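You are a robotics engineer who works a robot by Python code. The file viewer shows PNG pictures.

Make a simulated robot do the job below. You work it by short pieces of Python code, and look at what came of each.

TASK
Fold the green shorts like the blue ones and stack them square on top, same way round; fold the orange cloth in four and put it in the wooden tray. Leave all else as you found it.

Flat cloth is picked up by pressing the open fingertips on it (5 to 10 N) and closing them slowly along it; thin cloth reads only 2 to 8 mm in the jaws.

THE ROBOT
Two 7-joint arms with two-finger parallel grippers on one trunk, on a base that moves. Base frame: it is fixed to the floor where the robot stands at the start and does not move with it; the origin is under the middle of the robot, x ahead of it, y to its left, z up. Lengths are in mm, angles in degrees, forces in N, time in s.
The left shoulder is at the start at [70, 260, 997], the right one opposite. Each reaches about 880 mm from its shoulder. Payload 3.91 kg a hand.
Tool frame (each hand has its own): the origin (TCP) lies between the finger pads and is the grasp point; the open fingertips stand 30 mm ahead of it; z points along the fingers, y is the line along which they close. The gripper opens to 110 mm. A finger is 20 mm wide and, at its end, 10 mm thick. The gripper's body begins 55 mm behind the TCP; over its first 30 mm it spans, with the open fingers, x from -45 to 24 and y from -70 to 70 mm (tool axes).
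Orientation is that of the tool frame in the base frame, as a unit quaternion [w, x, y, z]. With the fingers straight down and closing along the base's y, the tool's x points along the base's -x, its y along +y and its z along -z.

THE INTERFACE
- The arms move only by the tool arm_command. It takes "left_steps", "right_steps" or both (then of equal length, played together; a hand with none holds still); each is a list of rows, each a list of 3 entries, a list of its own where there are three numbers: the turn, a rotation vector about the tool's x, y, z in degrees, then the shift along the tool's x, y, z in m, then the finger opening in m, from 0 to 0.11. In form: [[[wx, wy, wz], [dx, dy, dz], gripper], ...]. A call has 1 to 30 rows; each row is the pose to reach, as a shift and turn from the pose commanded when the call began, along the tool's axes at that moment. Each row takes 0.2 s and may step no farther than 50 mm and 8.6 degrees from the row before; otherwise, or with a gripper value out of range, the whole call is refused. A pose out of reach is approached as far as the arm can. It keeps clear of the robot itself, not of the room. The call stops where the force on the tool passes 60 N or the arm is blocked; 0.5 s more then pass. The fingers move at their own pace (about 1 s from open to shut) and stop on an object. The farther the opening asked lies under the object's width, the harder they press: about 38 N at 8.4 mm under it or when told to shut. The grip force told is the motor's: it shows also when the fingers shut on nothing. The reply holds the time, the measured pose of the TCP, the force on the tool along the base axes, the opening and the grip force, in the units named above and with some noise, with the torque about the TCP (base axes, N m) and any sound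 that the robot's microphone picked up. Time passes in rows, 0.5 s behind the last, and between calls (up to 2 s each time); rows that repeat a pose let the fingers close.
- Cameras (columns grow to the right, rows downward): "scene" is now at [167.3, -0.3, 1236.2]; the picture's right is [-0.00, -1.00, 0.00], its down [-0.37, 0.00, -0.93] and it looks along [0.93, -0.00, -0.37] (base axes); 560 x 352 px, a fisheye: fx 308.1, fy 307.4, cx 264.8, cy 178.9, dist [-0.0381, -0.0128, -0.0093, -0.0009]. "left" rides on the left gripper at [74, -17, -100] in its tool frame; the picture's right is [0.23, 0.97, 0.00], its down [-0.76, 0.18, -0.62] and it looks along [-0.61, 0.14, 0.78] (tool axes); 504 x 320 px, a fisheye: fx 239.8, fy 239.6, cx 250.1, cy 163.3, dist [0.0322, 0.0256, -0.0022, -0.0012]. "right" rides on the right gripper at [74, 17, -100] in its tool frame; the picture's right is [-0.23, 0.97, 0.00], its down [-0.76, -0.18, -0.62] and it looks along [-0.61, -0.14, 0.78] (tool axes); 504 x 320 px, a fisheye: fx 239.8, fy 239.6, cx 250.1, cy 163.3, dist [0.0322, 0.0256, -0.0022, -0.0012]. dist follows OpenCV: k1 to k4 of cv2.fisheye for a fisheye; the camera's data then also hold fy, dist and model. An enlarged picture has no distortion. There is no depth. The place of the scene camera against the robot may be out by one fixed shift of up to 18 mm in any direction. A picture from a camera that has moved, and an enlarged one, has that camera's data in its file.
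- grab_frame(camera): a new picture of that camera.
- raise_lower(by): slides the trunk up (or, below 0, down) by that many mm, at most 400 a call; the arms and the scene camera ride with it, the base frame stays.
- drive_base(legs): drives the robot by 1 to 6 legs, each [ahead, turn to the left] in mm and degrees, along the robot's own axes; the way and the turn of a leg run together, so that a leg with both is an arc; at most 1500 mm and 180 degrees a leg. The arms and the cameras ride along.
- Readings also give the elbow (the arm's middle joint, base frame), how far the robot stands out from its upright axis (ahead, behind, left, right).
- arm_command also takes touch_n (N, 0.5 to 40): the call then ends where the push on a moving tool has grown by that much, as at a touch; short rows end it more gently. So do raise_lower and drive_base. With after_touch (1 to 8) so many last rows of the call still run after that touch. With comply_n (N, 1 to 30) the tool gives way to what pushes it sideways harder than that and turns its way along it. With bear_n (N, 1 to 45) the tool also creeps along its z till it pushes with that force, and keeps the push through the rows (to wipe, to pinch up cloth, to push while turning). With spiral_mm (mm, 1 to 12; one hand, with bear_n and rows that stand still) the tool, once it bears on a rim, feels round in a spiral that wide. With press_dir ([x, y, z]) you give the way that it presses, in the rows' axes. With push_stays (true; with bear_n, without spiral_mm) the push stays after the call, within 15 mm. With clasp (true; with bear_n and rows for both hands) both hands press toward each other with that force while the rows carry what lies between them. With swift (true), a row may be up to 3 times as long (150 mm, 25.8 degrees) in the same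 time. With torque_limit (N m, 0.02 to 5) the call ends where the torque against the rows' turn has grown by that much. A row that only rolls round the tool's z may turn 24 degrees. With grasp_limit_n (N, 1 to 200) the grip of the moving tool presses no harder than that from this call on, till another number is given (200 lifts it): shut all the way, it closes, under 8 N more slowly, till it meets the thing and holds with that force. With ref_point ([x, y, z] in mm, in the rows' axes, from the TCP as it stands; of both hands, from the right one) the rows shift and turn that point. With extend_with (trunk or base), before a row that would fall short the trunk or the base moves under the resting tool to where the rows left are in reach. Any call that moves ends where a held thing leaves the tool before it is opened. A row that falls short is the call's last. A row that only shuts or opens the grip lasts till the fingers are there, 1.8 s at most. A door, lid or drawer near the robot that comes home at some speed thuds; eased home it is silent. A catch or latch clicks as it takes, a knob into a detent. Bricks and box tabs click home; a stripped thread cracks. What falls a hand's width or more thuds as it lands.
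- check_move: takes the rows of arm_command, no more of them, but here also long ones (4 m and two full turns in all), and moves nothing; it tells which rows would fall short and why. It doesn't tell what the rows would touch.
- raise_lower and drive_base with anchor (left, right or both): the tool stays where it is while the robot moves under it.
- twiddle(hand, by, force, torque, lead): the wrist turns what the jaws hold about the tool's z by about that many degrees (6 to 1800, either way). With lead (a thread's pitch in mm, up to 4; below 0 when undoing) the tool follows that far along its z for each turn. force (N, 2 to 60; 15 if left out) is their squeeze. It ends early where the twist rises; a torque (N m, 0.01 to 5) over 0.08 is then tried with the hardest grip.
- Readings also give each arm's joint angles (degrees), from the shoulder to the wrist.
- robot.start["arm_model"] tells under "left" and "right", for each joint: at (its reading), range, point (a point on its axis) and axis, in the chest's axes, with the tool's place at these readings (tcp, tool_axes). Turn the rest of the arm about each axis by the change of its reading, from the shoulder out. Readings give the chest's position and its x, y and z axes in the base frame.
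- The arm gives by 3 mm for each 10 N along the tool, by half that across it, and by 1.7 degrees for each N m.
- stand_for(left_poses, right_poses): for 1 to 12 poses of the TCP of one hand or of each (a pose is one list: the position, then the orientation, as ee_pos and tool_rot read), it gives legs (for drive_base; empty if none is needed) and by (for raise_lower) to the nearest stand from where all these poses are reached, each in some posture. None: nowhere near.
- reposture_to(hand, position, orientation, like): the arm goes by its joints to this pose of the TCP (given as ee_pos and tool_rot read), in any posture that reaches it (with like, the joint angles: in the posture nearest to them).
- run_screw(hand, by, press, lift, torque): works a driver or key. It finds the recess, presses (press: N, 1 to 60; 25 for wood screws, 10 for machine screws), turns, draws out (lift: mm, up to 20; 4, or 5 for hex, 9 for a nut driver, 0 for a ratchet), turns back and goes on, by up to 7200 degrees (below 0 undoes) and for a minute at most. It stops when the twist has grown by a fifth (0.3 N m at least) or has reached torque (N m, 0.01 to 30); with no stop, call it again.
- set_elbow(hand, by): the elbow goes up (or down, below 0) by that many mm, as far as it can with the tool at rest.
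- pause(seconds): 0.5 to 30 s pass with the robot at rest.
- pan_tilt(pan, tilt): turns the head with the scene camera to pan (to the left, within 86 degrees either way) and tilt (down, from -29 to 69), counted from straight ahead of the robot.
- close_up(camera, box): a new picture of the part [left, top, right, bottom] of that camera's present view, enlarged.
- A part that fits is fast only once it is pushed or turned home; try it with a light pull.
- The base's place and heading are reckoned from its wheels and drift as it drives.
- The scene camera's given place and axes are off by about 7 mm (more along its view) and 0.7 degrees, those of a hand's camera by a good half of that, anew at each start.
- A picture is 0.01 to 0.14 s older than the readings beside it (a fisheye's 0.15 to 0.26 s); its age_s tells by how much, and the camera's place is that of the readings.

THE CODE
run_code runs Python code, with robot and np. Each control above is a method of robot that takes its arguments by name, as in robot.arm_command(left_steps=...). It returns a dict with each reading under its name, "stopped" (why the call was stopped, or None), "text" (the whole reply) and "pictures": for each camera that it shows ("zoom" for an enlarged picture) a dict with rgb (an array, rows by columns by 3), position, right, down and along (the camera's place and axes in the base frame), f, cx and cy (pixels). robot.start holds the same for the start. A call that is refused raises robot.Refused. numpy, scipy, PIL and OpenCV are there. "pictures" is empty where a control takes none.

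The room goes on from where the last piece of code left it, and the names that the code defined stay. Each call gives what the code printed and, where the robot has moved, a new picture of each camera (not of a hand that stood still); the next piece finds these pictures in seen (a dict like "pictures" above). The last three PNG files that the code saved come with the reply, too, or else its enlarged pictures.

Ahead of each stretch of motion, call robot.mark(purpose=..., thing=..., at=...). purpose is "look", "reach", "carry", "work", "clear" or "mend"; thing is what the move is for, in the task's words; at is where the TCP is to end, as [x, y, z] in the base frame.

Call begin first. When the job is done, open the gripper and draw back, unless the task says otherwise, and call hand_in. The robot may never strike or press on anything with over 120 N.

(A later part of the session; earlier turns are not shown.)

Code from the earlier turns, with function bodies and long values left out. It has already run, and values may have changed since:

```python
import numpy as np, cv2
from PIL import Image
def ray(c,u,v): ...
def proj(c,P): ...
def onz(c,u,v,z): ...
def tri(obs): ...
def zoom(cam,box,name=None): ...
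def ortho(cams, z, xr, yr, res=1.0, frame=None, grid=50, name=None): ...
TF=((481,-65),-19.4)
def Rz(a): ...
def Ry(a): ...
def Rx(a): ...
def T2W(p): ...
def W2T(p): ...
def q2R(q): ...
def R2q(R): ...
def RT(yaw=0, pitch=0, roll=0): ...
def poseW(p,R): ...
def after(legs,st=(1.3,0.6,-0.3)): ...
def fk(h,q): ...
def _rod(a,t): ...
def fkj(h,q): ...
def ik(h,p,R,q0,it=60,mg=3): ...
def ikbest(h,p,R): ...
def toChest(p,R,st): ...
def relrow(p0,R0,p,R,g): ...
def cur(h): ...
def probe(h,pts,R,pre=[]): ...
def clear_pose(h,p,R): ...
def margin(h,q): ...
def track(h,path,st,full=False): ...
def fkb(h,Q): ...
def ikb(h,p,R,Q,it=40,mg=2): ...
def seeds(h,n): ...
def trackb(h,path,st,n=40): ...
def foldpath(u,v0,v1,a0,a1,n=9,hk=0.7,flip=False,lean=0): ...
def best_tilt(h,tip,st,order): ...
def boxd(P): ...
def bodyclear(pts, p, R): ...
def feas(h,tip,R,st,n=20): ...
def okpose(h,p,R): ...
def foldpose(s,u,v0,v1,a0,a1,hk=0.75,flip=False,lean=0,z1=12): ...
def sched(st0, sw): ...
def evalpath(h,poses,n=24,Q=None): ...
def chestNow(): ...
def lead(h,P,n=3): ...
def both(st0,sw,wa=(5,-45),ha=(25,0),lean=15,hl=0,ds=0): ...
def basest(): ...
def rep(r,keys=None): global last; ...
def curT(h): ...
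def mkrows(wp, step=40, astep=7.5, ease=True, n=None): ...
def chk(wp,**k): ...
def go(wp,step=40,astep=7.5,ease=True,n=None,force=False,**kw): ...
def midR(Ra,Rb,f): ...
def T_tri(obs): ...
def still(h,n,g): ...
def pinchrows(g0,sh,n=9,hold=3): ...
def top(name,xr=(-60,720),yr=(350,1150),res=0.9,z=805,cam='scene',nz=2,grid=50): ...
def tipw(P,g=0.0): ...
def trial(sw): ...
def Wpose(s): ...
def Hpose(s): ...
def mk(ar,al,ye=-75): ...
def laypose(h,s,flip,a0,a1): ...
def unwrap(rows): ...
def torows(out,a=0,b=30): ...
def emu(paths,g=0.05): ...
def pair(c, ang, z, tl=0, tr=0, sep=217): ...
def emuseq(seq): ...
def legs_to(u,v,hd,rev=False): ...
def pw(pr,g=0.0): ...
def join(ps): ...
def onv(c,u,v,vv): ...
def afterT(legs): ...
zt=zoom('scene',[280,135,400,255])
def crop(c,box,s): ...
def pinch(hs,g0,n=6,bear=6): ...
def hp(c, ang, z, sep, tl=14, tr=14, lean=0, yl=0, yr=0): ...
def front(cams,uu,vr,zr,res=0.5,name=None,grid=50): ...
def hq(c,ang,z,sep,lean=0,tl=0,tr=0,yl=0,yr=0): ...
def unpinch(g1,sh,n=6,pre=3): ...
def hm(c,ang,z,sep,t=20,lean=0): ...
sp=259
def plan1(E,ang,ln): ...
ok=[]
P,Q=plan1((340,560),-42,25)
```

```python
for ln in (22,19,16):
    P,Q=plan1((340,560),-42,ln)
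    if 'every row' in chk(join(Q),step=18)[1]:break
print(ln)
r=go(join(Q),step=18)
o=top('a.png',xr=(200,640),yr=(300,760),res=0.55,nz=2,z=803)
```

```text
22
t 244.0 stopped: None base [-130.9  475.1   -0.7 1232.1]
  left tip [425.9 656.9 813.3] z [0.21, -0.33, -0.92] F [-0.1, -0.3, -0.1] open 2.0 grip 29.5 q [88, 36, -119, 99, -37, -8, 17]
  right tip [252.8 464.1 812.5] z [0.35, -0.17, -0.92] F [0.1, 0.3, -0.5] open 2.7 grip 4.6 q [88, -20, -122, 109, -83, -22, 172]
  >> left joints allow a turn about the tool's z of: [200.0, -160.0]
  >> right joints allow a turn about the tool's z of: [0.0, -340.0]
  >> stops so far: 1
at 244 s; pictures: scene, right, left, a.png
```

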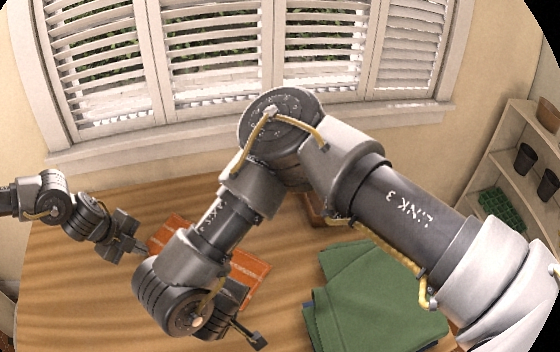

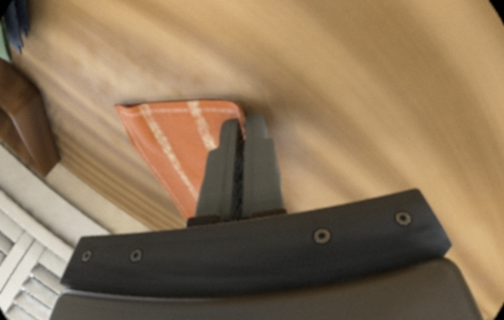

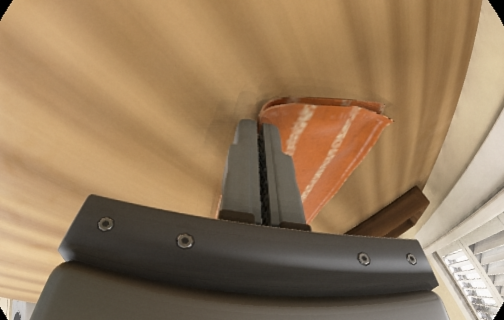

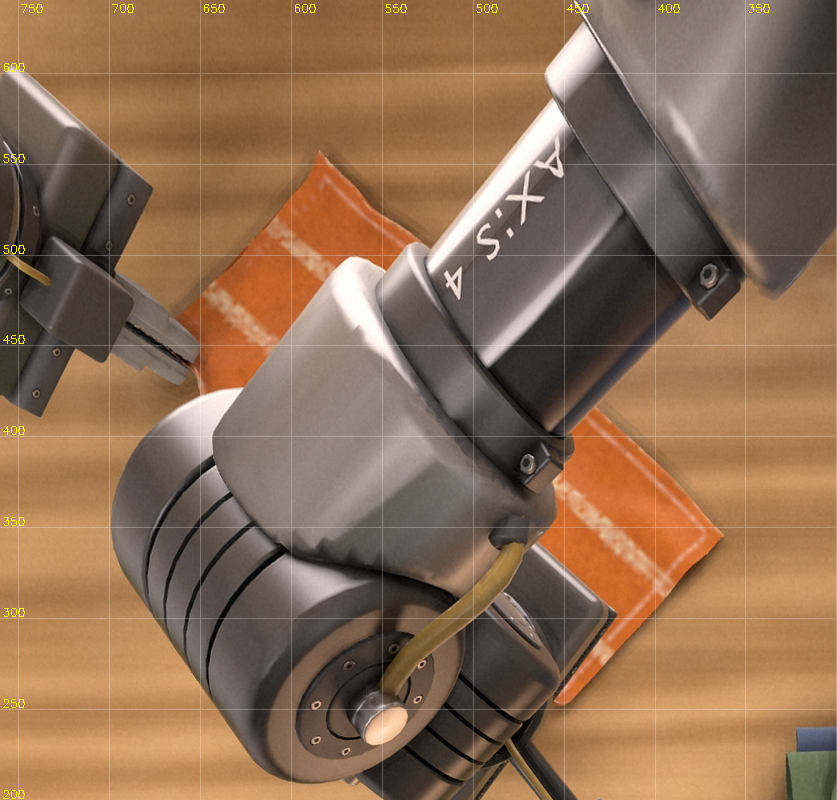

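```python
robot.mark(purpose='clear',thing='orange cloth',at=[float(x) for x in T2W([390,690,870])])
E=np.array([340.,560]);w=-(Rz(-42)@np.array([1.,0,0]))[:2]
r=go(join([pw(hp(E,-42,812,sp,6,6,lean=21),0.018)]),n=2,ease=False)
if r and not r['stopped']:
    a1=hp(E+42*w,-42,810,sp,6,6,lean=8);a2=hp(E+50*w,-42,850,sp,6,6,lean=2)
    wp=join([pw(a1,0.018),pw(a2,0.025)])
    wp['left'].append(((330,680,900),RT(-90,10),0.04));wp['right'].append(((300,380,920),RT(85,10),0.04))
    r=go(wp,step=20)
o=top('a.png',xr=(200,640),yr=(300,760),res=0.55,nz=2,z=803)
```

```text
t 244.8 stopped: None base [-131.   475.    -0.7 1231.3]
  left tip [427.6 656.3 811.8] z [0.19, -0.32, -0.93] F [-0.4, 0.2, 0.2] open 17.9 grip 0.0 q [88, 35, -119, 98, -38, -7, 17]
  right tip [253.7 463.2 812.1] z [0.34, -0.16, -0.93] F [0.1, 0.3, -0.2] open 17.9 grip 0.1 q [89, -20, -123, 110, -80, -21, 172]
  >> left joints allow a turn about the tool's z of: [200.0, -160.0]
  >> right joints allow a turn about the tool's z of: [0.0, -340.0]
  >> stops so far: 1
t 248.6 stopped: None base [-131.   475.    -0.7 1233. ]
  left tip [329.7 678.9 899.8] z [0.0, -0.17, -0.99] F [-0.4, 0.0, 0.1] open 39.8 grip 0.1 q [99, 37, -114, 118, -61, 0, 79]
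  right tip [300.  379.6 919.7] z [0.01, 0.18, -0.98] F [-0.3, -0.1, 0.0] open 39.8 grip 0.0 q [99, 21, -108, 120, -63, -2, 102]
  >> left joints allow a turn about the tool's z of: [250.0, -90.0]
  >> right joints allow a turn about the tool's z of: [70.0, -280.0]
  >> stops so far: 1
at 249 s; pictures: scene, right, left, a.png
```

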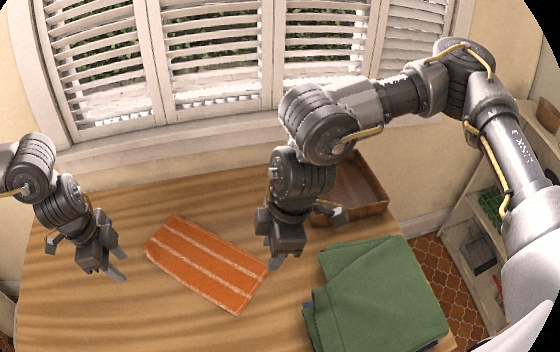

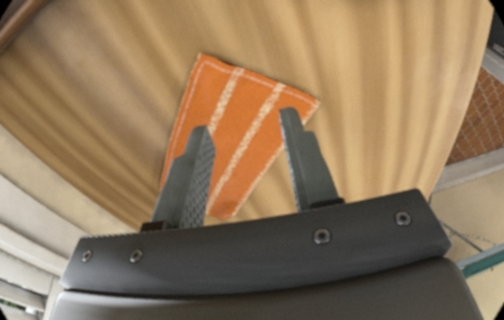

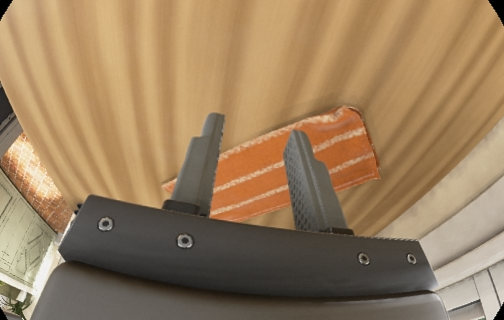

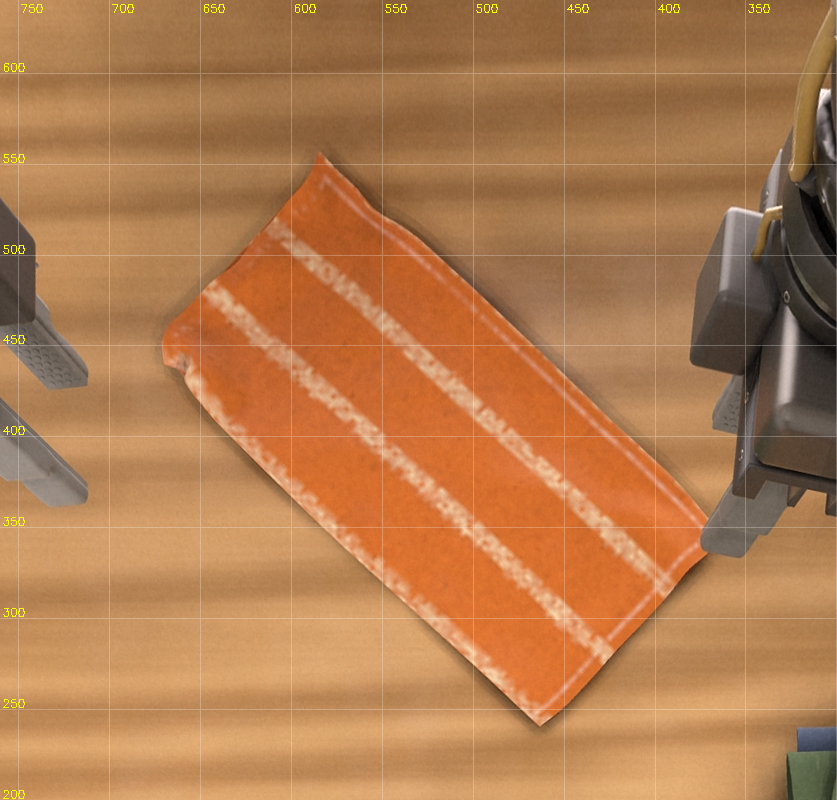

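```python
S10=seen
a=zoom('left',[300,80,410,190]);b=zoom('right',[170,35,330,195])
Image.fromarray(np.hstack([a['rgb'],b['rgb']])).save('a.png')
o1=ortho([seen['left'],a],803,(200,600),(330,720),0.7,frame=TF)
o2=ortho([seen['right'],b],803,(200,600),(330,720),0.7,frame=TF)
Image.fromarray(np.hstack([o1,o2])).save('b.png')
for nm,uv in (('near-left',(152,366)),('near-right',(494,300)),('far-left',(43,122))):
    print(nm,W2T(onz(zt,*uv,857)))
print('floor corners',W2T(onz(zt,66,170,806)),W2T(onz(zt,440,309,806)))
```

```text
near-left [424.5 237.2 857. ]
near-right [426.8  24.  857. ]
far-left [637.9 239.6 857. ]
floor corners [640.  218.9 806. ] [464.   23.4 806. ]
at 249 s; pictures: a.png, b.png
```

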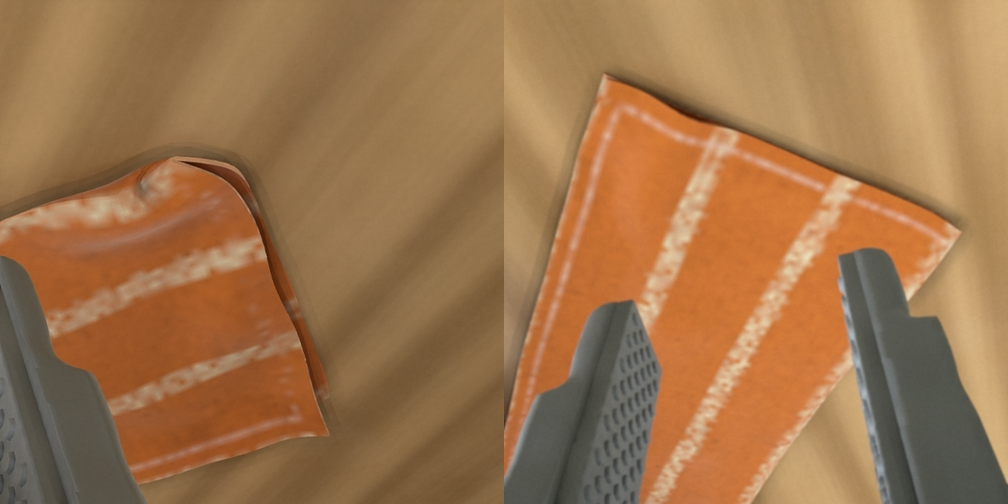

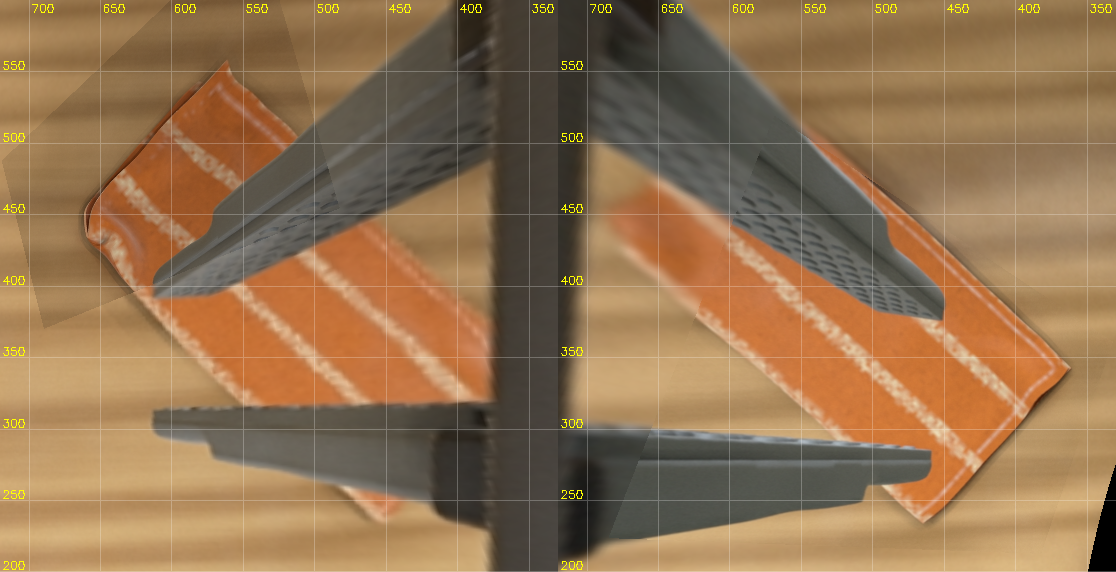

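```python
st0=basest();sp=104;TT=18;AN=46.3;C2=(389,517)
def trayplan(uc=0,vc=131):
    return [hp((606+uc,vc),0,1005,sp,TT,TT,lean=45),hp((610+uc,vc),0,950,sp,TT,TT,lean=45),hp((598+uc,vc),0,930,sp,TT,TT,lean=42),hp((545+uc,vc),0,880,sp,TT,TT,lean=29),hp((500+uc,vc),0,838,sp,TT,TT,lean=19),hp((474+uc,vc),0,816,sp,TT,TT,lean=12)]
for hd in (-15,-20,-26):
    st1=(st0[0],st0[1],hd,st0[3])
    seq=[(hp(C2,AN,860,sp+20,TT,TT),st0),(hp(C2,AN,803,sp,TT,TT),st0),(hp(C2,AN,900,sp,TT,TT),st0),(hp((410,490),35,1020,sp,TT,TT,lean=10),st0),(hp((450,450),22,1030,sp,TT,TT,lean=20),st0)]
    seq+=[(hp((500,220),2,1030,sp,TT,TT,lean=30),st1)]+[(p,st1) for p in trayplan()]
    print(hd,emuseq(seq))
```

```text
-15 every row is in reach
-20 every row is in reach
-26 every row is in reach
at 249 s; pictures: scene
```

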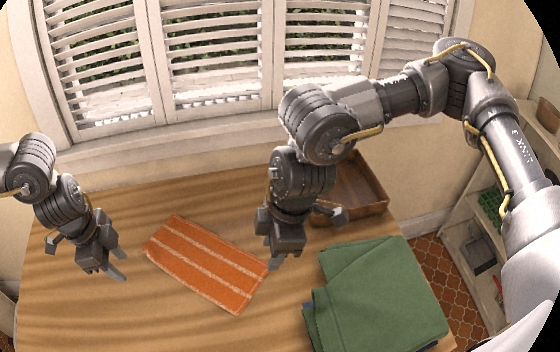

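```python
robot.mark(purpose='reach',thing='orange cloth',at=[float(x) for x in T2W([345,560,832])])
r=go(join([pw(hp((370,520),28,895,190,14,14),0.042),pw(hp(C2,AN,840,sp+20,TT,TT),0.044)]),step=25)
FR=((float(T2W([*C2,0])[0]),float(T2W([*C2,0])[1])),TF[1]+AN)
o1=ortho([seen['left'],zoom('left',[60,0,460,230])],802,(-180,180),(-100,100),0.5,frame=FR,grid=20)
o2=ortho([seen['right'],zoom('right',[40,0,440,230])],802,(-180,180),(-100,100),0.5,frame=FR,grid=20)
o3=ortho([S10['scene']],802,(-180,180),(-100,100),0.5,frame=FR,grid=20)
Image.fromarray(np.hstack([o1,o2,o3])).save('b.png')
```

```text
t 251.4 stopped: None base [-131.   475.    -0.7 1230. ]
  left tip [343.9 559.3 840.4] z [0.22, -0.21, -0.95] F [0.0, 0.3, 0.1] open 43.7 grip 0.2 q [88, 22, -111, 115, -58, -24, 135]
  right tip [434.2 473.2 839.2] z [-0.23, 0.21, -0.95] F [-0.3, 0.2, -0.1] open 44.1 grip 0.1 q [91, -6, -126, 55, -52, 38, 24]
  >> left joints allow a turn about the tool's z of: [310.0, -40.0]
  >> right joints allow a turn about the tool's z of: [170.0, -210.0]
  >> stops so far: 1
at 251 s; pictures: scene, right, left, b.png
```

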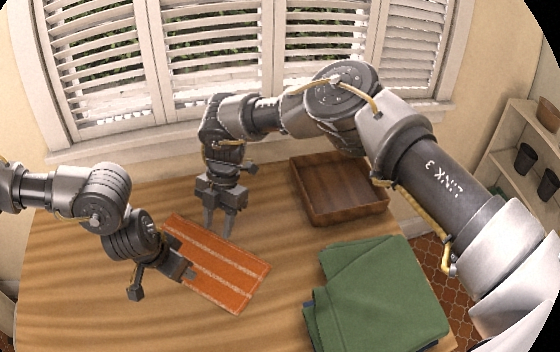

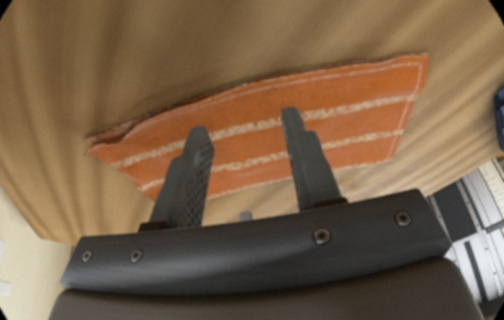

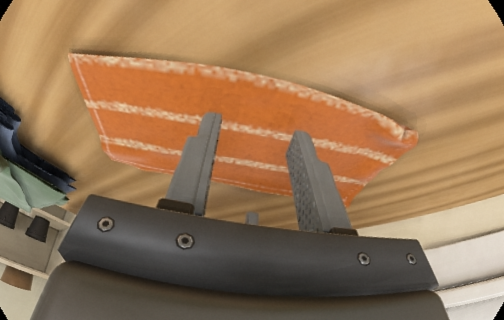

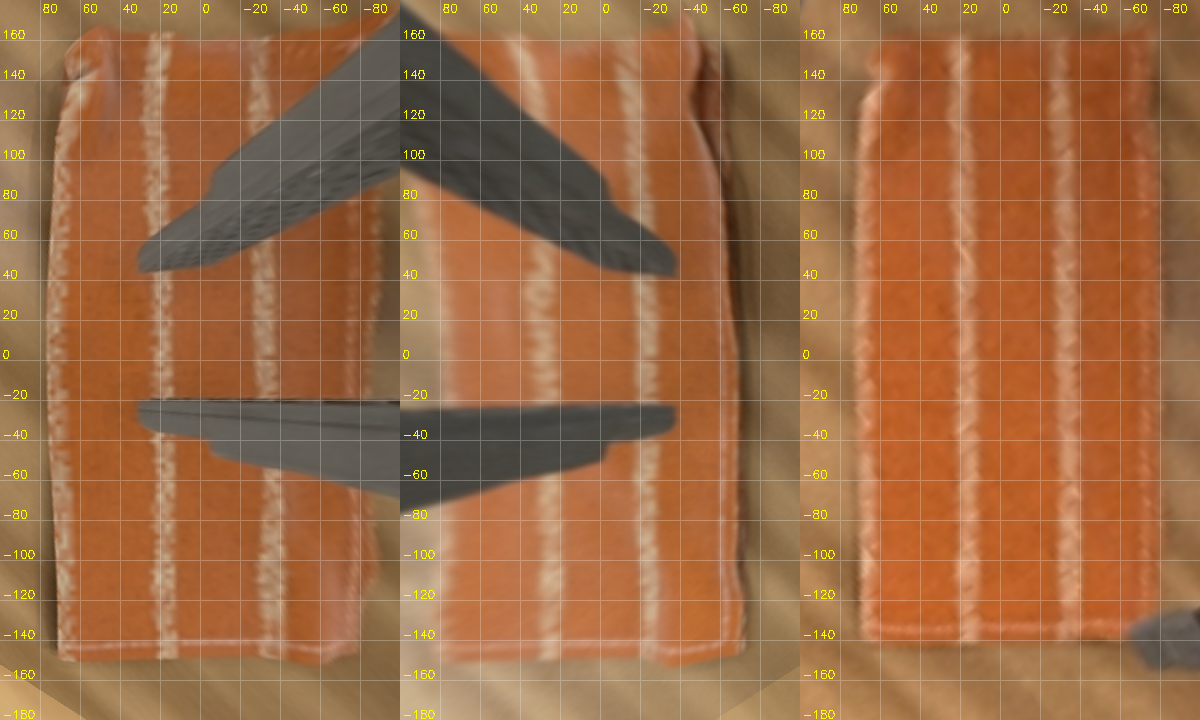

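```python
C2=(388,520)
r=go(join([pw(hp(C2,AN,810,sp+3,TT,TT),0.044)]),step=15)
if r and not r['stopped']:
    r=robot.arm_command(left_steps=still('left',7,0.044),right_steps=still('right',7,0.044),bear_n=7.5);rep(r)
    if min(r['left_contact_force'][2],r['right_contact_force'][2])>4.5:
        r=pinch(['left','right'],{'left':0.044,'right':0.044},n=6,bear=7.5)
a=zoom('left',[130,30,390,200]);b=zoom('right',[110,30,370,200])
Image.fromarray(np.hstack([a['rgb'],b['rgb']])).save('a.png')
z1=zoom('scene',[130,190,290,330],'b.png')
```

```text
t 252.9 stopped: None base [-130.9  475.1   -0.7 1230.7]
  left tip [349.7 557.3 809.7] z [0.22, -0.22, -0.95] F [-0.3, 0.4, 0.2] open 43.7 grip 0.2 q [84, 21, -113, 111, -54, -26, 130]
  right tip [426.3 482.9 810.1] z [-0.22, 0.22, -0.95] F [-0.4, 0.1, -0.2] open 44.1 grip 0.2 q [88, -7, -126, 54, -51, 35, 24]
  >> left joints allow a turn about the tool's z of: [310.0, -40.0]
  >> right joints allow a turn about the tool's z of: [180.0, -210.0]
  >> stops so far: 1
t 254.5 stopped: None base [-131.   475.    -0.7 1230.8]
  left tip [350.8 555.3 804.7] z [0.23, -0.22, -0.95] F [-0.3, 1.8, 6.3] open 43.7 grip 0.0 q [84, 21, -113, 110, -53, -26, 129]
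  right tip [425.3 484.8 806. ] z [-0.21, 0.21, -0.95] F [0.2, -1.9, 8.2] open 44.1 grip 0.0 q [87, -8, -126, 53, -51, 35, 24]
  >> left joints allow a turn about the tool's z of: [310.0, -50.0]
  >> right joints allow a turn about the tool's z of: [180.0, -210.0]
  >> stops so far: 1
t 257.3 stopped: None base [-130.9  475.1   -0.7 1230.8]
  left tip [350.7 554.3 804.9] z [0.23, -0.22, -0.95] F [0.0, -0.3, 7.5] open 2.0 grip 37.5 q [84, 21, -113, 110, -53, -26, 129]
  right tip [424.6 485.3 806. ] z [-0.22, 0.22, -0.95] F [-0.8, -0.3, 8.0] open 2.3 grip 29.0 q [87, -7, -126, 53, -50, 35, 23]
  >> left joints allow a turn about the tool's z of: [310.0, -50.0]
  >> right joints allow a turn about the tool's z of: [180.0, -210.0]
  >> stops so far: 1
at 257 s; pictures: scene, right, left, a.png, b.png
```

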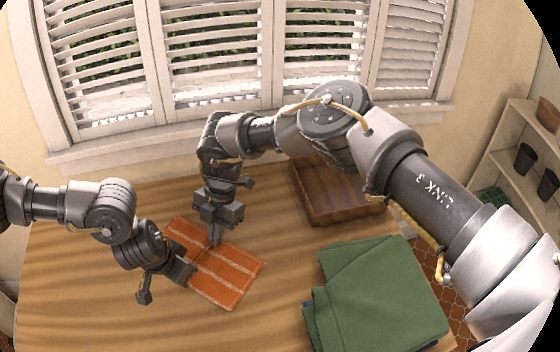

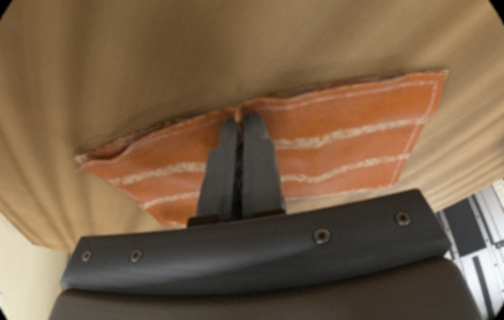

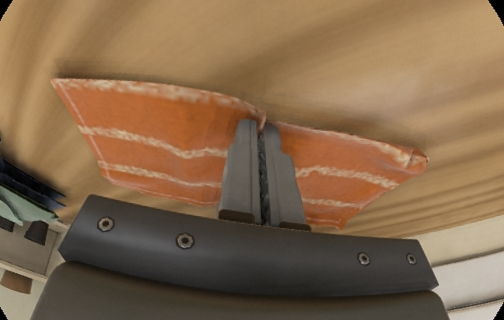

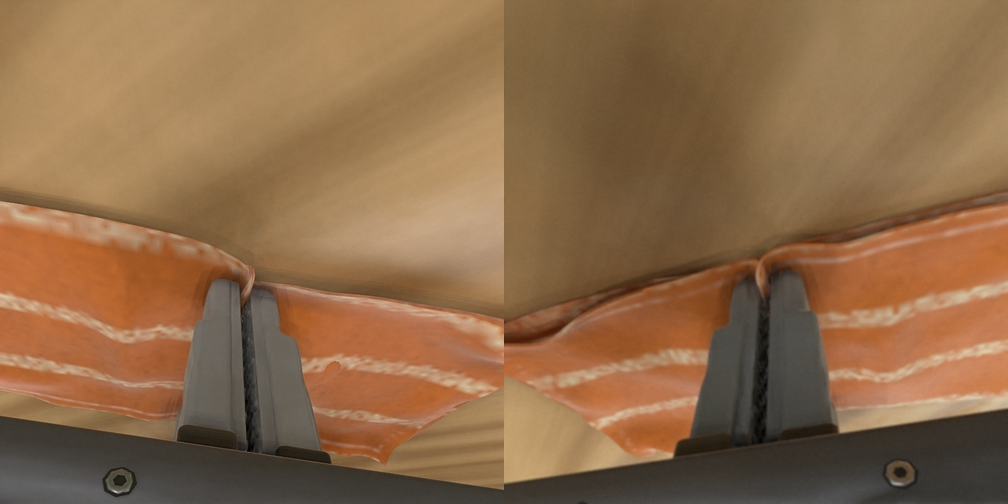

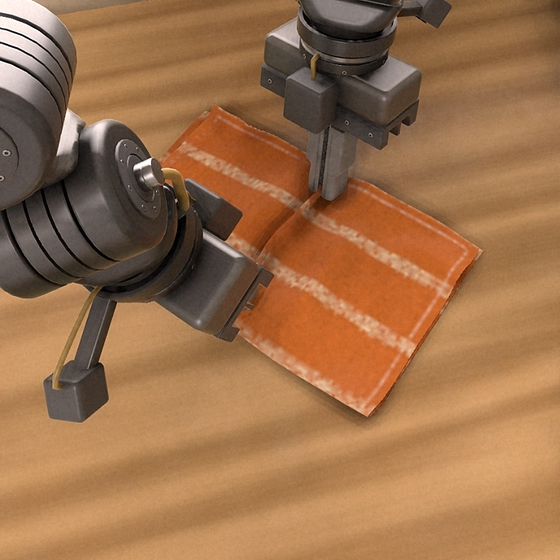

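```python
robot.mark(purpose='carry',thing='orange cloth',at=[float(x) for x in T2W([470,190,845])])
sp=float(np.linalg.norm(curT('left')[0]-curT('right')[0]))+0.5;print(sp)
r=go(join([pw(hp(C2,AN,865,sp,TT,TT))]),step=15)
a=zoom('left',[130,30,390,200]);b=zoom('right',[110,30,370,200])
Image.fromarray(np.hstack([a['rgb'],b['rgb']])).save('a.png')
z1=zoom('scene',[130,180,290,320],'b.png')
```

```text
101.54216603894143
t 259.0 stopped: None base [-131.   475.    -0.7 1230.7]
  left tip [352.4 556.3 860.9] z [0.22, -0.21, -0.95] F [-0.2, 0.4, -0.4] open 2.0 grip 38.1 q [90, 21, -109, 115, -60, -21, 136]
  right tip [424.8 485.6 861.3] z [-0.23, 0.21, -0.95] F [-0.4, 0.2, 0.2] open 2.3 grip 29.4 q [93, -6, -123, 59, -55, 36, 25]
  >> left joints allow a turn about the tool's z of: [310.0, -40.0]
  >> right joints allow a turn about the tool's z of: [170.0, -220.0]
  >> stops so far: 1
at 259 s; pictures: scene, right, left, a.png, b.png
```

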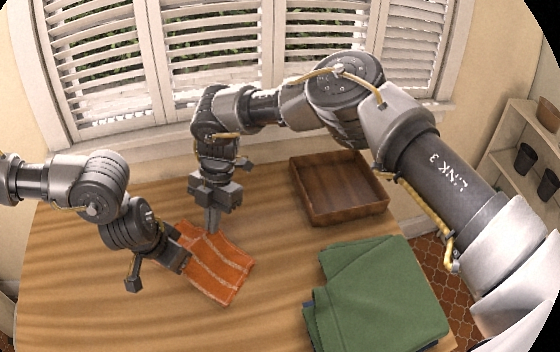

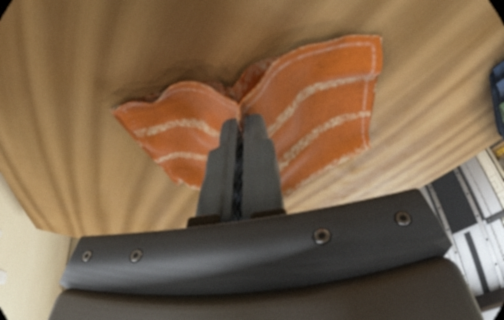

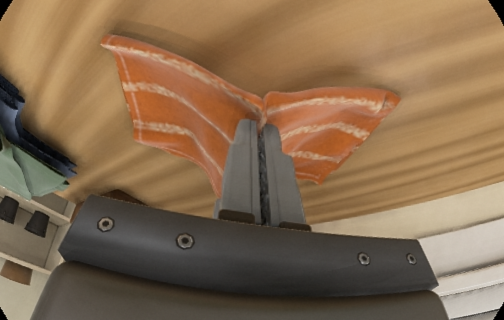

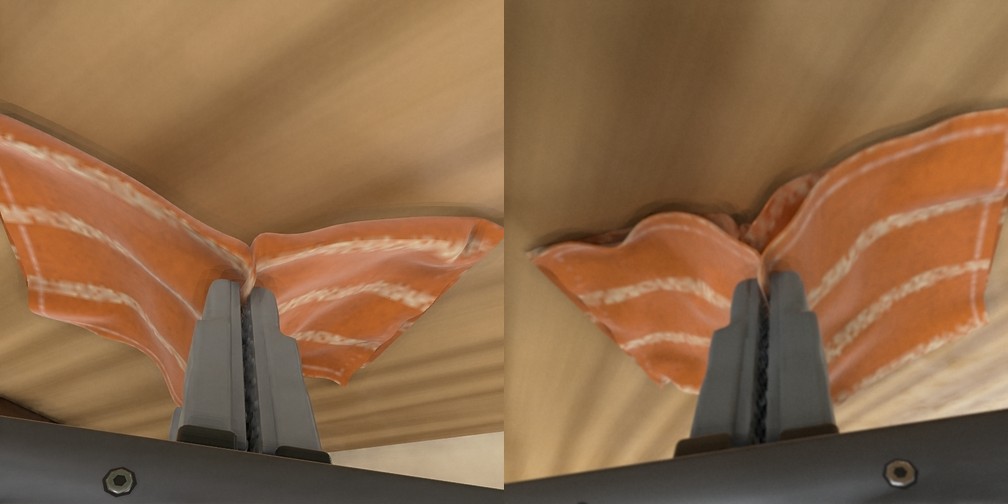

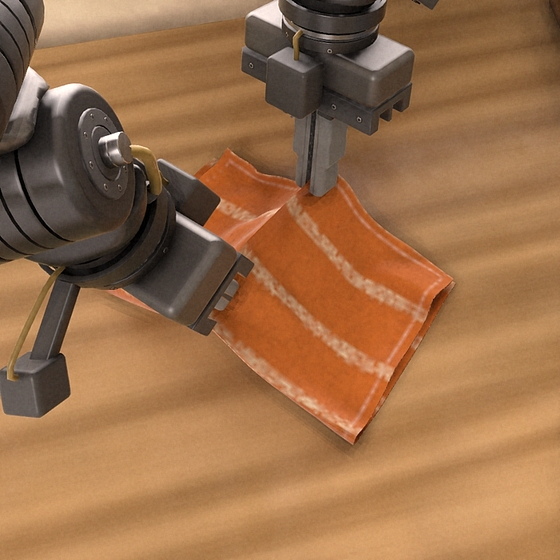

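```python
b=zoom('right',[195,45,295,135]);b2=zoom('right',[105,60,235,150]);a=zoom('left',[215,60,315,150])
Image.fromarray(np.hstack([b2['rgb'],b['rgb'],a['rgb']])).save('a.png')
```

```text
at 259 s; pictures: a.png
```

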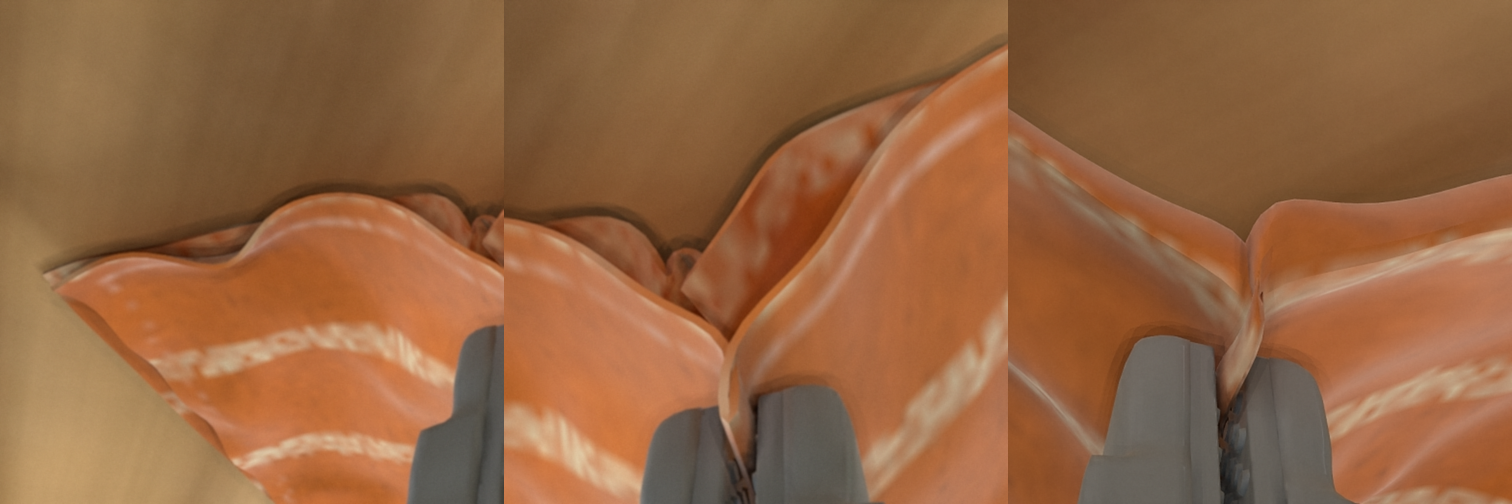

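```python
robot.mark(purpose='mend',thing='orange cloth',at=[float(x) for x in T2W([430,480,835])])
r=go(join([pw(hp(C2,AN,820,sp,TT,TT))]),step=12)
a=zoom('left',[130,30,390,200]);b=zoom('right',[110,30,370,200])
Image.fromarray(np.hstack([a['rgb'],b['rgb']])).save('a.png')
z1=zoom('scene',[130,180,290,320],'b.png')
```

```text
t 260.7 stopped: None base [-131.   475.    -0.7 1232. ]
  left tip [351.4 555.6 819.9] z [0.22, -0.21, -0.95] F [0.1, 0.3, 0.1] open 2.0 grip 38.2 q [85, 21, -112, 111, -56, -25, 132]
  right tip [425.4 484.5 819.7] z [-0.22, 0.21, -0.95] F [-0.3, 0.1, 0.0] open 2.3 grip 29.5 q [88, -7, -125, 55, -52, 34, 23]
  >> left joints allow a turn about the tool's z of: [310.0, -40.0]
  >> right joints allow a turn about the tool's z of: [180.0, -210.0]
  >> stops so far: 1
at 261 s; pictures: scene, right, left, a.png, b.png
```

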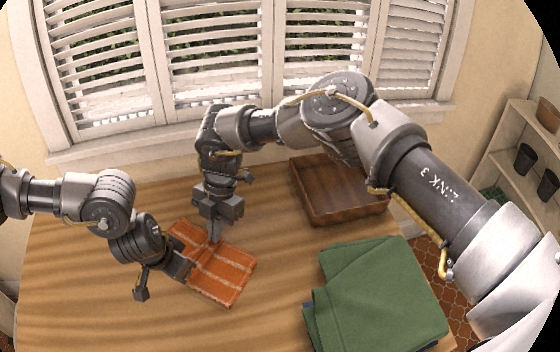

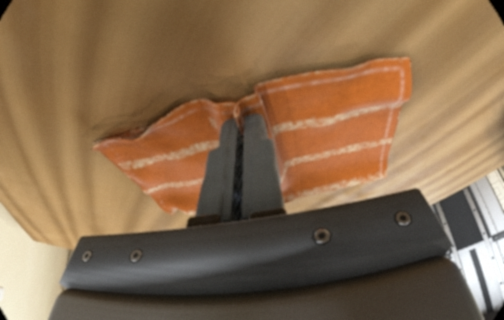

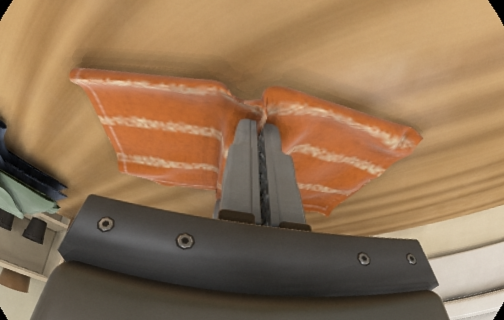

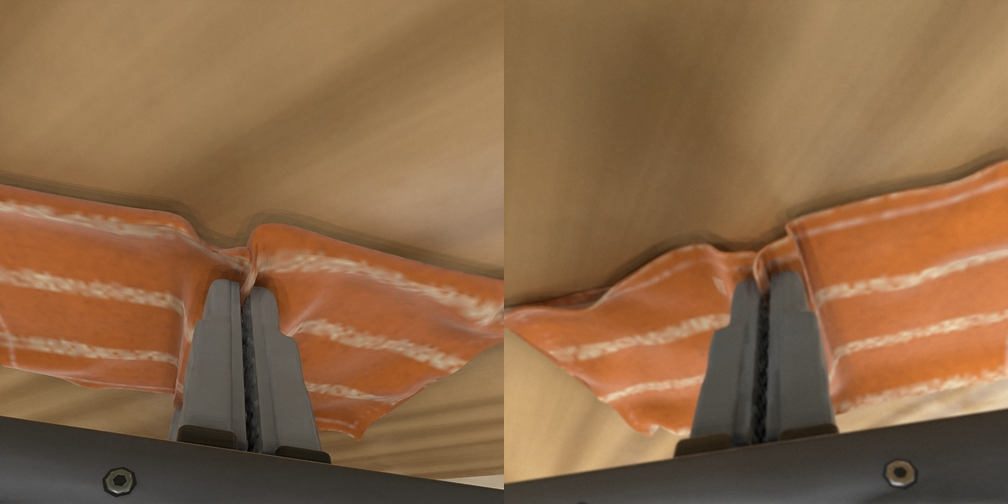

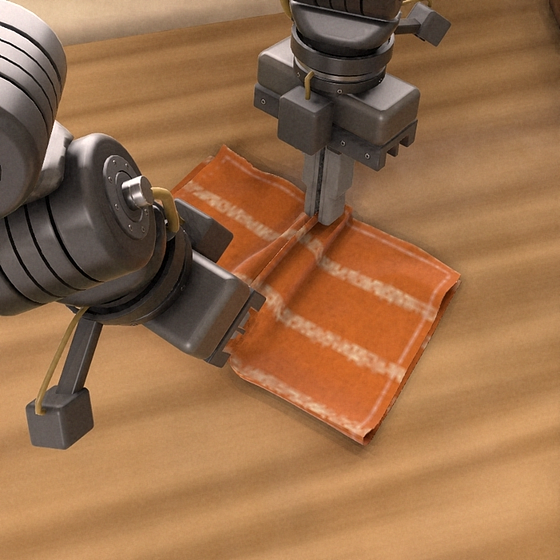

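```python
dA=(Rz(AN)@np.array([1.,0,0]));nA=-(Rz(AN)@np.array([0,1.,0]));C3=np.array([*C2,0.])
p0=hp(C2,AN,820,sp,TT,TT);p1=hp(C2,AN,865,sp+30,TT,TT);pe=hp(C2,AN,0,0,8,8)
r=go(join([pw(p0,0.014)]),n=2,ease=False)
wp=join([pw(p1,0.014)])
wp['left']+=[(C3+70*dA-40*nA+[0,0,870],p1['left'][1],0.006),(C3+85*dA+[0,0,850],pe['left'][1],0.0)]
wp['right']+=[(C3-70*dA+40*nA+[0,0,870],p1['right'][1],0.006),(C3-85*dA+[0,0,850],pe['right'][1],0.0)]
r=go(wp,step=22)
o1=ortho([seen['left']],803,(-180,180),(-100,100),0.5,frame=FR,grid=20)
o2=ortho([seen['right']],803,(-180,180),(-100,100),0.5,frame=FR,grid=20)
o3=ortho([seen['scene'],zoom('scene',[130,190,290,330])],803,(-180,180),(-100,100),0.5,frame=FR,grid=20)
Image.fromarray(np.hstack([o1,o2,o3])).save('b.png')
```

```text
t 261.7 stopped: None base [-131.   475.    -0.7 1232. ]
  left tip [351.3 554.2 820.6] z [0.22, -0.21, -0.95] F [-0.2, 0.1, 0.1] open 14.0 grip 0.1 q [85, 20, -112, 111, -56, -25, 132]
  right tip [424.3 485.  819.6] z [-0.23, 0.22, -0.95] F [-0.4, -0.1, -0.2] open 14.4 grip 0.0 q [88, -7, -125, 54, -52, 35, 23]
  >> left joints allow a turn about the tool's z of: [310.0, -40.0]
  >> right joints allow a turn about the tool's z of: [180.0, -210.0]
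  >> stops so far: 1
t 264.2 stopped: None base [-131.   475.    -0.7 1233.4]
  left tip [446.7 581.  849.9] z [0.1, -0.1, -0.99] F [-0.4, 0.6, -0.1] open 0.0 grip 27.7 q [91, 16, -111, 85, -62, -2, 117]
  right tip [329.5 458.5 850.4] z [-0.1, 0.09, -0.99] F [-0.1, 0.5, 0.1] open 0.0 grip 29.4 q [94, 2, -117, 94, -58, 8, 45]
  >> left joints allow a turn about the tool's z of: [300.0, -60.0]
  >> right joints allow a turn about the tool's z of: [130.0, -230.0]
  >> stops so far: 1
at 264 s; pictures: scene, right, left, b.png
```

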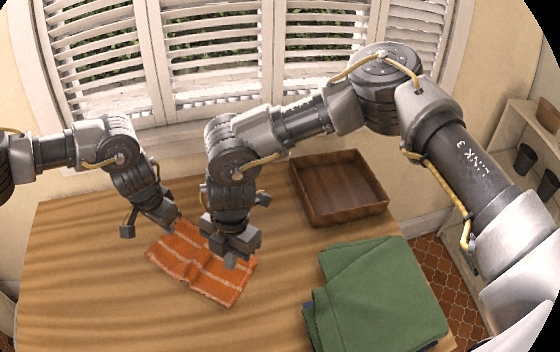

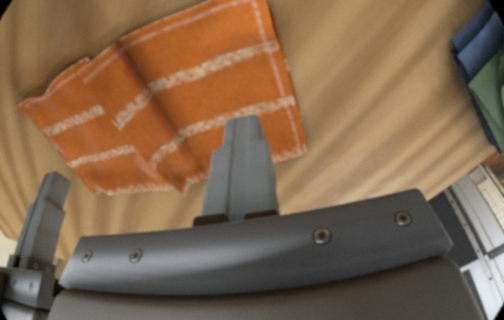

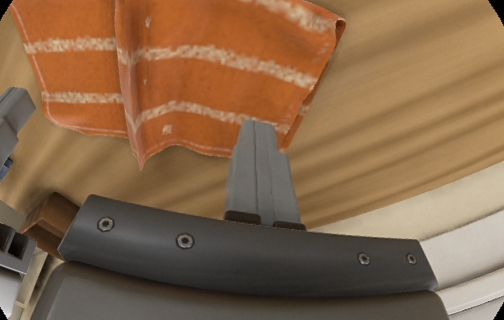

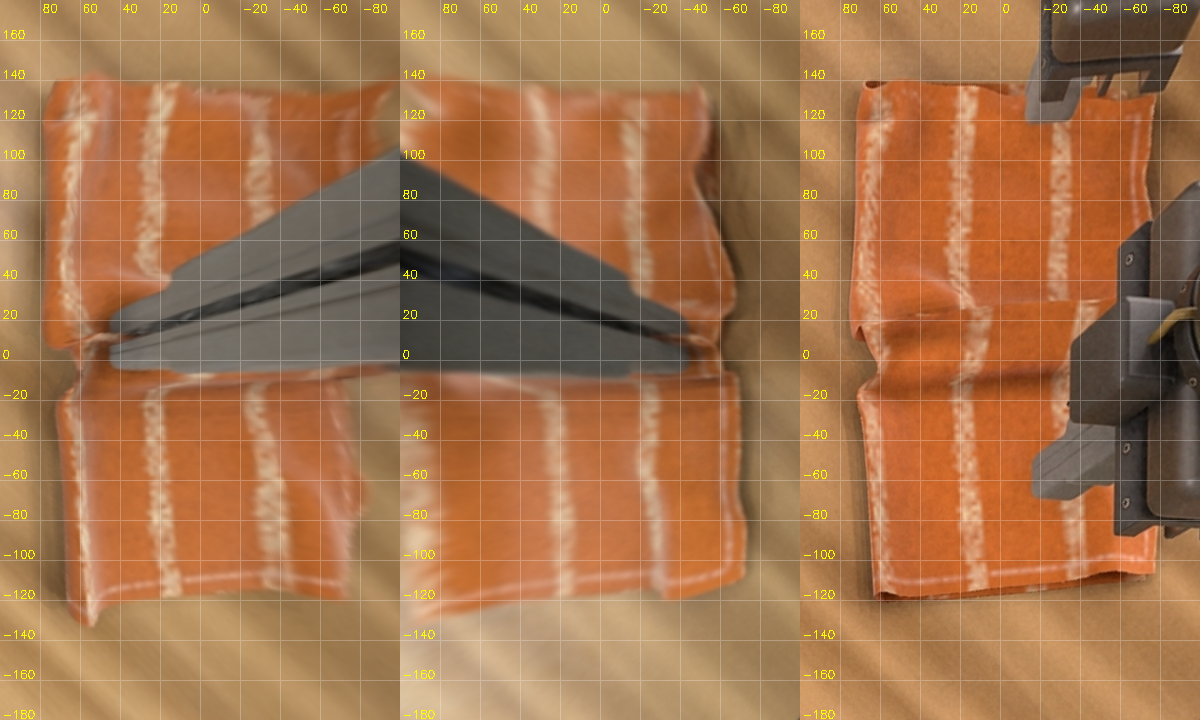

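```python
r=go({'left':[(C3+90*dA+[0,0,808],pe['left'][1],0.0)],'right':[(C3-85*dA+[0,0,808],pe['right'][1],0.0)]},step=16)
def shiftrows(h,dT,n,pre=5,g=0.0):
    p0,R0=cur(h);d=R0.T@(Rz(TF[1])@np.array(dT,float))/1000
    return still(h,pre,g)+[[[0,0,0],[float(x) for x in d*k/n],g] for k in range(1,n+1)]
if r and not r['stopped']:
    r=robot.arm_command(left_steps=shiftrows('left',27*dA,6),right_steps=shiftrows('right',-27*dA,6),bear_n=5);rep(r)
pics=r['pictures']
o1=ortho([pics['left']],803,(-180,180),(-100,100),0.5,frame=FR,grid=20) if 'left' in pics else None
o3=ortho([robot.grab_frame(camera='scene')['pictures']['scene'],zoom('scene',[130,190,290,330])],803,(-180,180),(-100,100),0.5,frame=FR,grid=20,name='b.png')
```

```text
t 265.6 stopped: None base [-130.9  475.1   -0.7 1231.7]
  left tip [450.7 586.  808.3] z [0.1, -0.1, -0.99] F [-0.2, 0.2, 0.0] open 0.0 grip 28.4 q [87, 15, -114, 81, -58, -3, 114]
  right tip [329.  458.5 807.6] z [-0.1, 0.1, -0.99] F [-0.5, 0.2, 0.2] open 0.0 grip 29.6 q [90, 1, -119, 90, -56, 6, 42]
  >> left joints allow a turn about the tool's z of: [300.0, -70.0]
  >> right joints allow a turn about the tool's z of: [140.0, -230.0]
  >> stops so far: 1
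t 268.3 stopped: None base [-131.   475.    -0.7 1231.7]
  left tip [469.  602.9 803.1] z [0.1, -0.1, -0.99] F [-2.5, -0.6, 5.0] open 0.0 grip 27.8 q [86, 15, -114, 76, -57, 0, 110]
  right tip [309.6 440.8 803.7] z [-0.1, 0.1, -0.99] F [1.5, 1.2, 4.4] open 0.0 grip 29.5 q [89, 4, -119, 96, -56, 2, 43]
  >> left joints allow a turn about the tool's z of: [300.0, -70.0]
  >> right joints allow a turn about the tool's z of: [140.0, -220.0]
  >> stops so far: 1
at 268 s; pictures: scene, right, left, b.png
```

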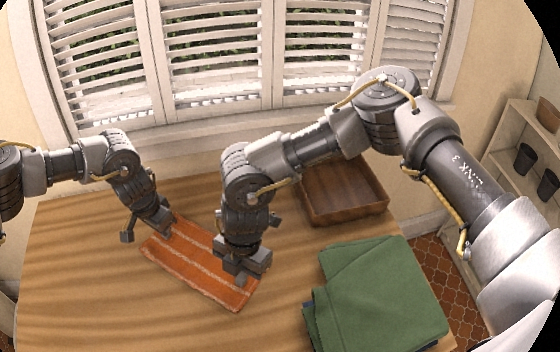

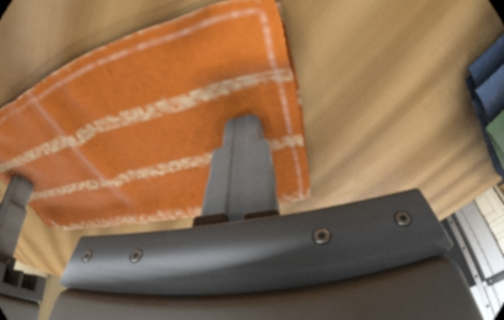

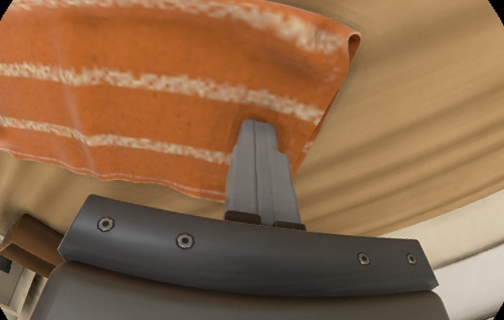

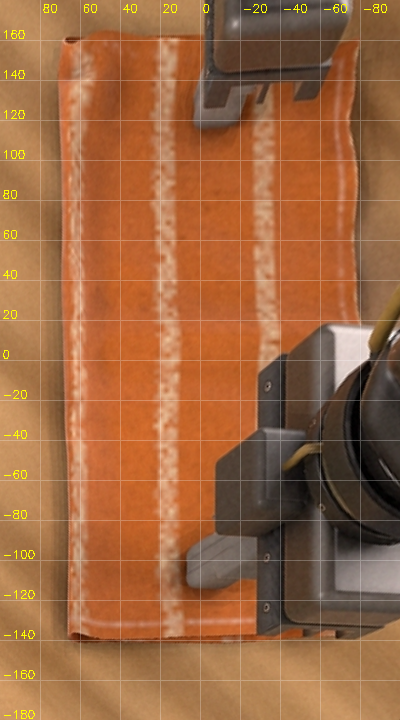

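```python
robot.mark(purpose='reach',thing='orange cloth',at=[float(x) for x in T2W([350,560,832])])
TL,TR=24,9;sp=98
C4=C3+1*dA-4*nA   # tips at +53 and -45 across the strip
tl,Rl=curT('left');tr,Rr=curT('right')
ph=hp(C4,AN,845,sp+22,TL,TR);pd=hp(C4,AN,811,sp+3,TL,TR)
wp={'left':[(tl+[0,0,25],Rl,0.0),(C4+55*dA-50*nA+[0,0,850],midR(Rl,ph['left'][1],0.6),0.04),(*ph['left'],0.076),(*pd['left'],0.076)],
    'right':[(tr+[0,0,25],Rr,0.0),(C4-55*dA+45*nA+[0,0,850],Rr,0.04),(*ph['right'],0.076),(*pd['right'],0.076)]}
r=go(wp,step=22)
if r and not r['stopped']:
    r=robot.arm_command(left_steps=still('left',7,0.076),right_steps=still('right',7,0.076),bear_n=8.5);rep(r)
FR=((float(T2W(C4)[0]),float(T2W(C4)[1])),TF[1]+AN)
a=zoom('left',[20,0,500,230]);b=zoom('right',[10,0,490,230])
o1=ortho([a],802,(-180,180),(-100,100),0.5,frame=FR,grid=20)
o2=ortho([b],802,(-180,180),(-100,100),0.5,frame=FR,grid=20)
Image.fromarray(np.hstack([o1,o2])).save('b.png')
```

```text
t 271.1 stopped: None base [-130.9  475.1   -0.7 1231. ]
  left tip [349.7 559.5 809.4] z [0.29, -0.28, -0.91] F [-0.3, 0.5, 0.5] open 76.0 grip 0.1 q [82, 25, -112, 114, -49, -32, 126]
  right tip [422.4 487.4 808.7] z [-0.11, 0.1, -0.99] F [-0.4, 0.3, -0.3] open 76.4 grip 0.0 q [88, -9, -123, 58, -57, 23, 26]
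  >> left joints allow a turn about the tool's z of: [310.0, -50.0]
  >> right joints allow a turn about the tool's z of: [170.0, -220.0]
  >> stops so far: 1
t 272.9 stopped: None base [-131.   475.    -0.7 1231.1]
  left tip [351.  557.7 805.7] z [0.3, -0.28, -0.91] F [-0.5, 1.4, 6.9] open 76.0 grip 0.4 q [81, 25, -112, 113, -48, -33, 125]
  right tip [421.9 487.7 804.4] z [-0.11, 0.1, -0.99] F [0.7, -1.4, 9.6] open 76.4 grip 0.0 q [88, -9, -123, 58, -57, 23, 26]
  >> left joints allow a turn about the tool's z of: [300.0, -50.0]
  >> right joints allow a turn about the tool's z of: [170.0, -210.0]
  >> stops so far: 1
at 273 s; pictures: scene, right, left, b.png
```

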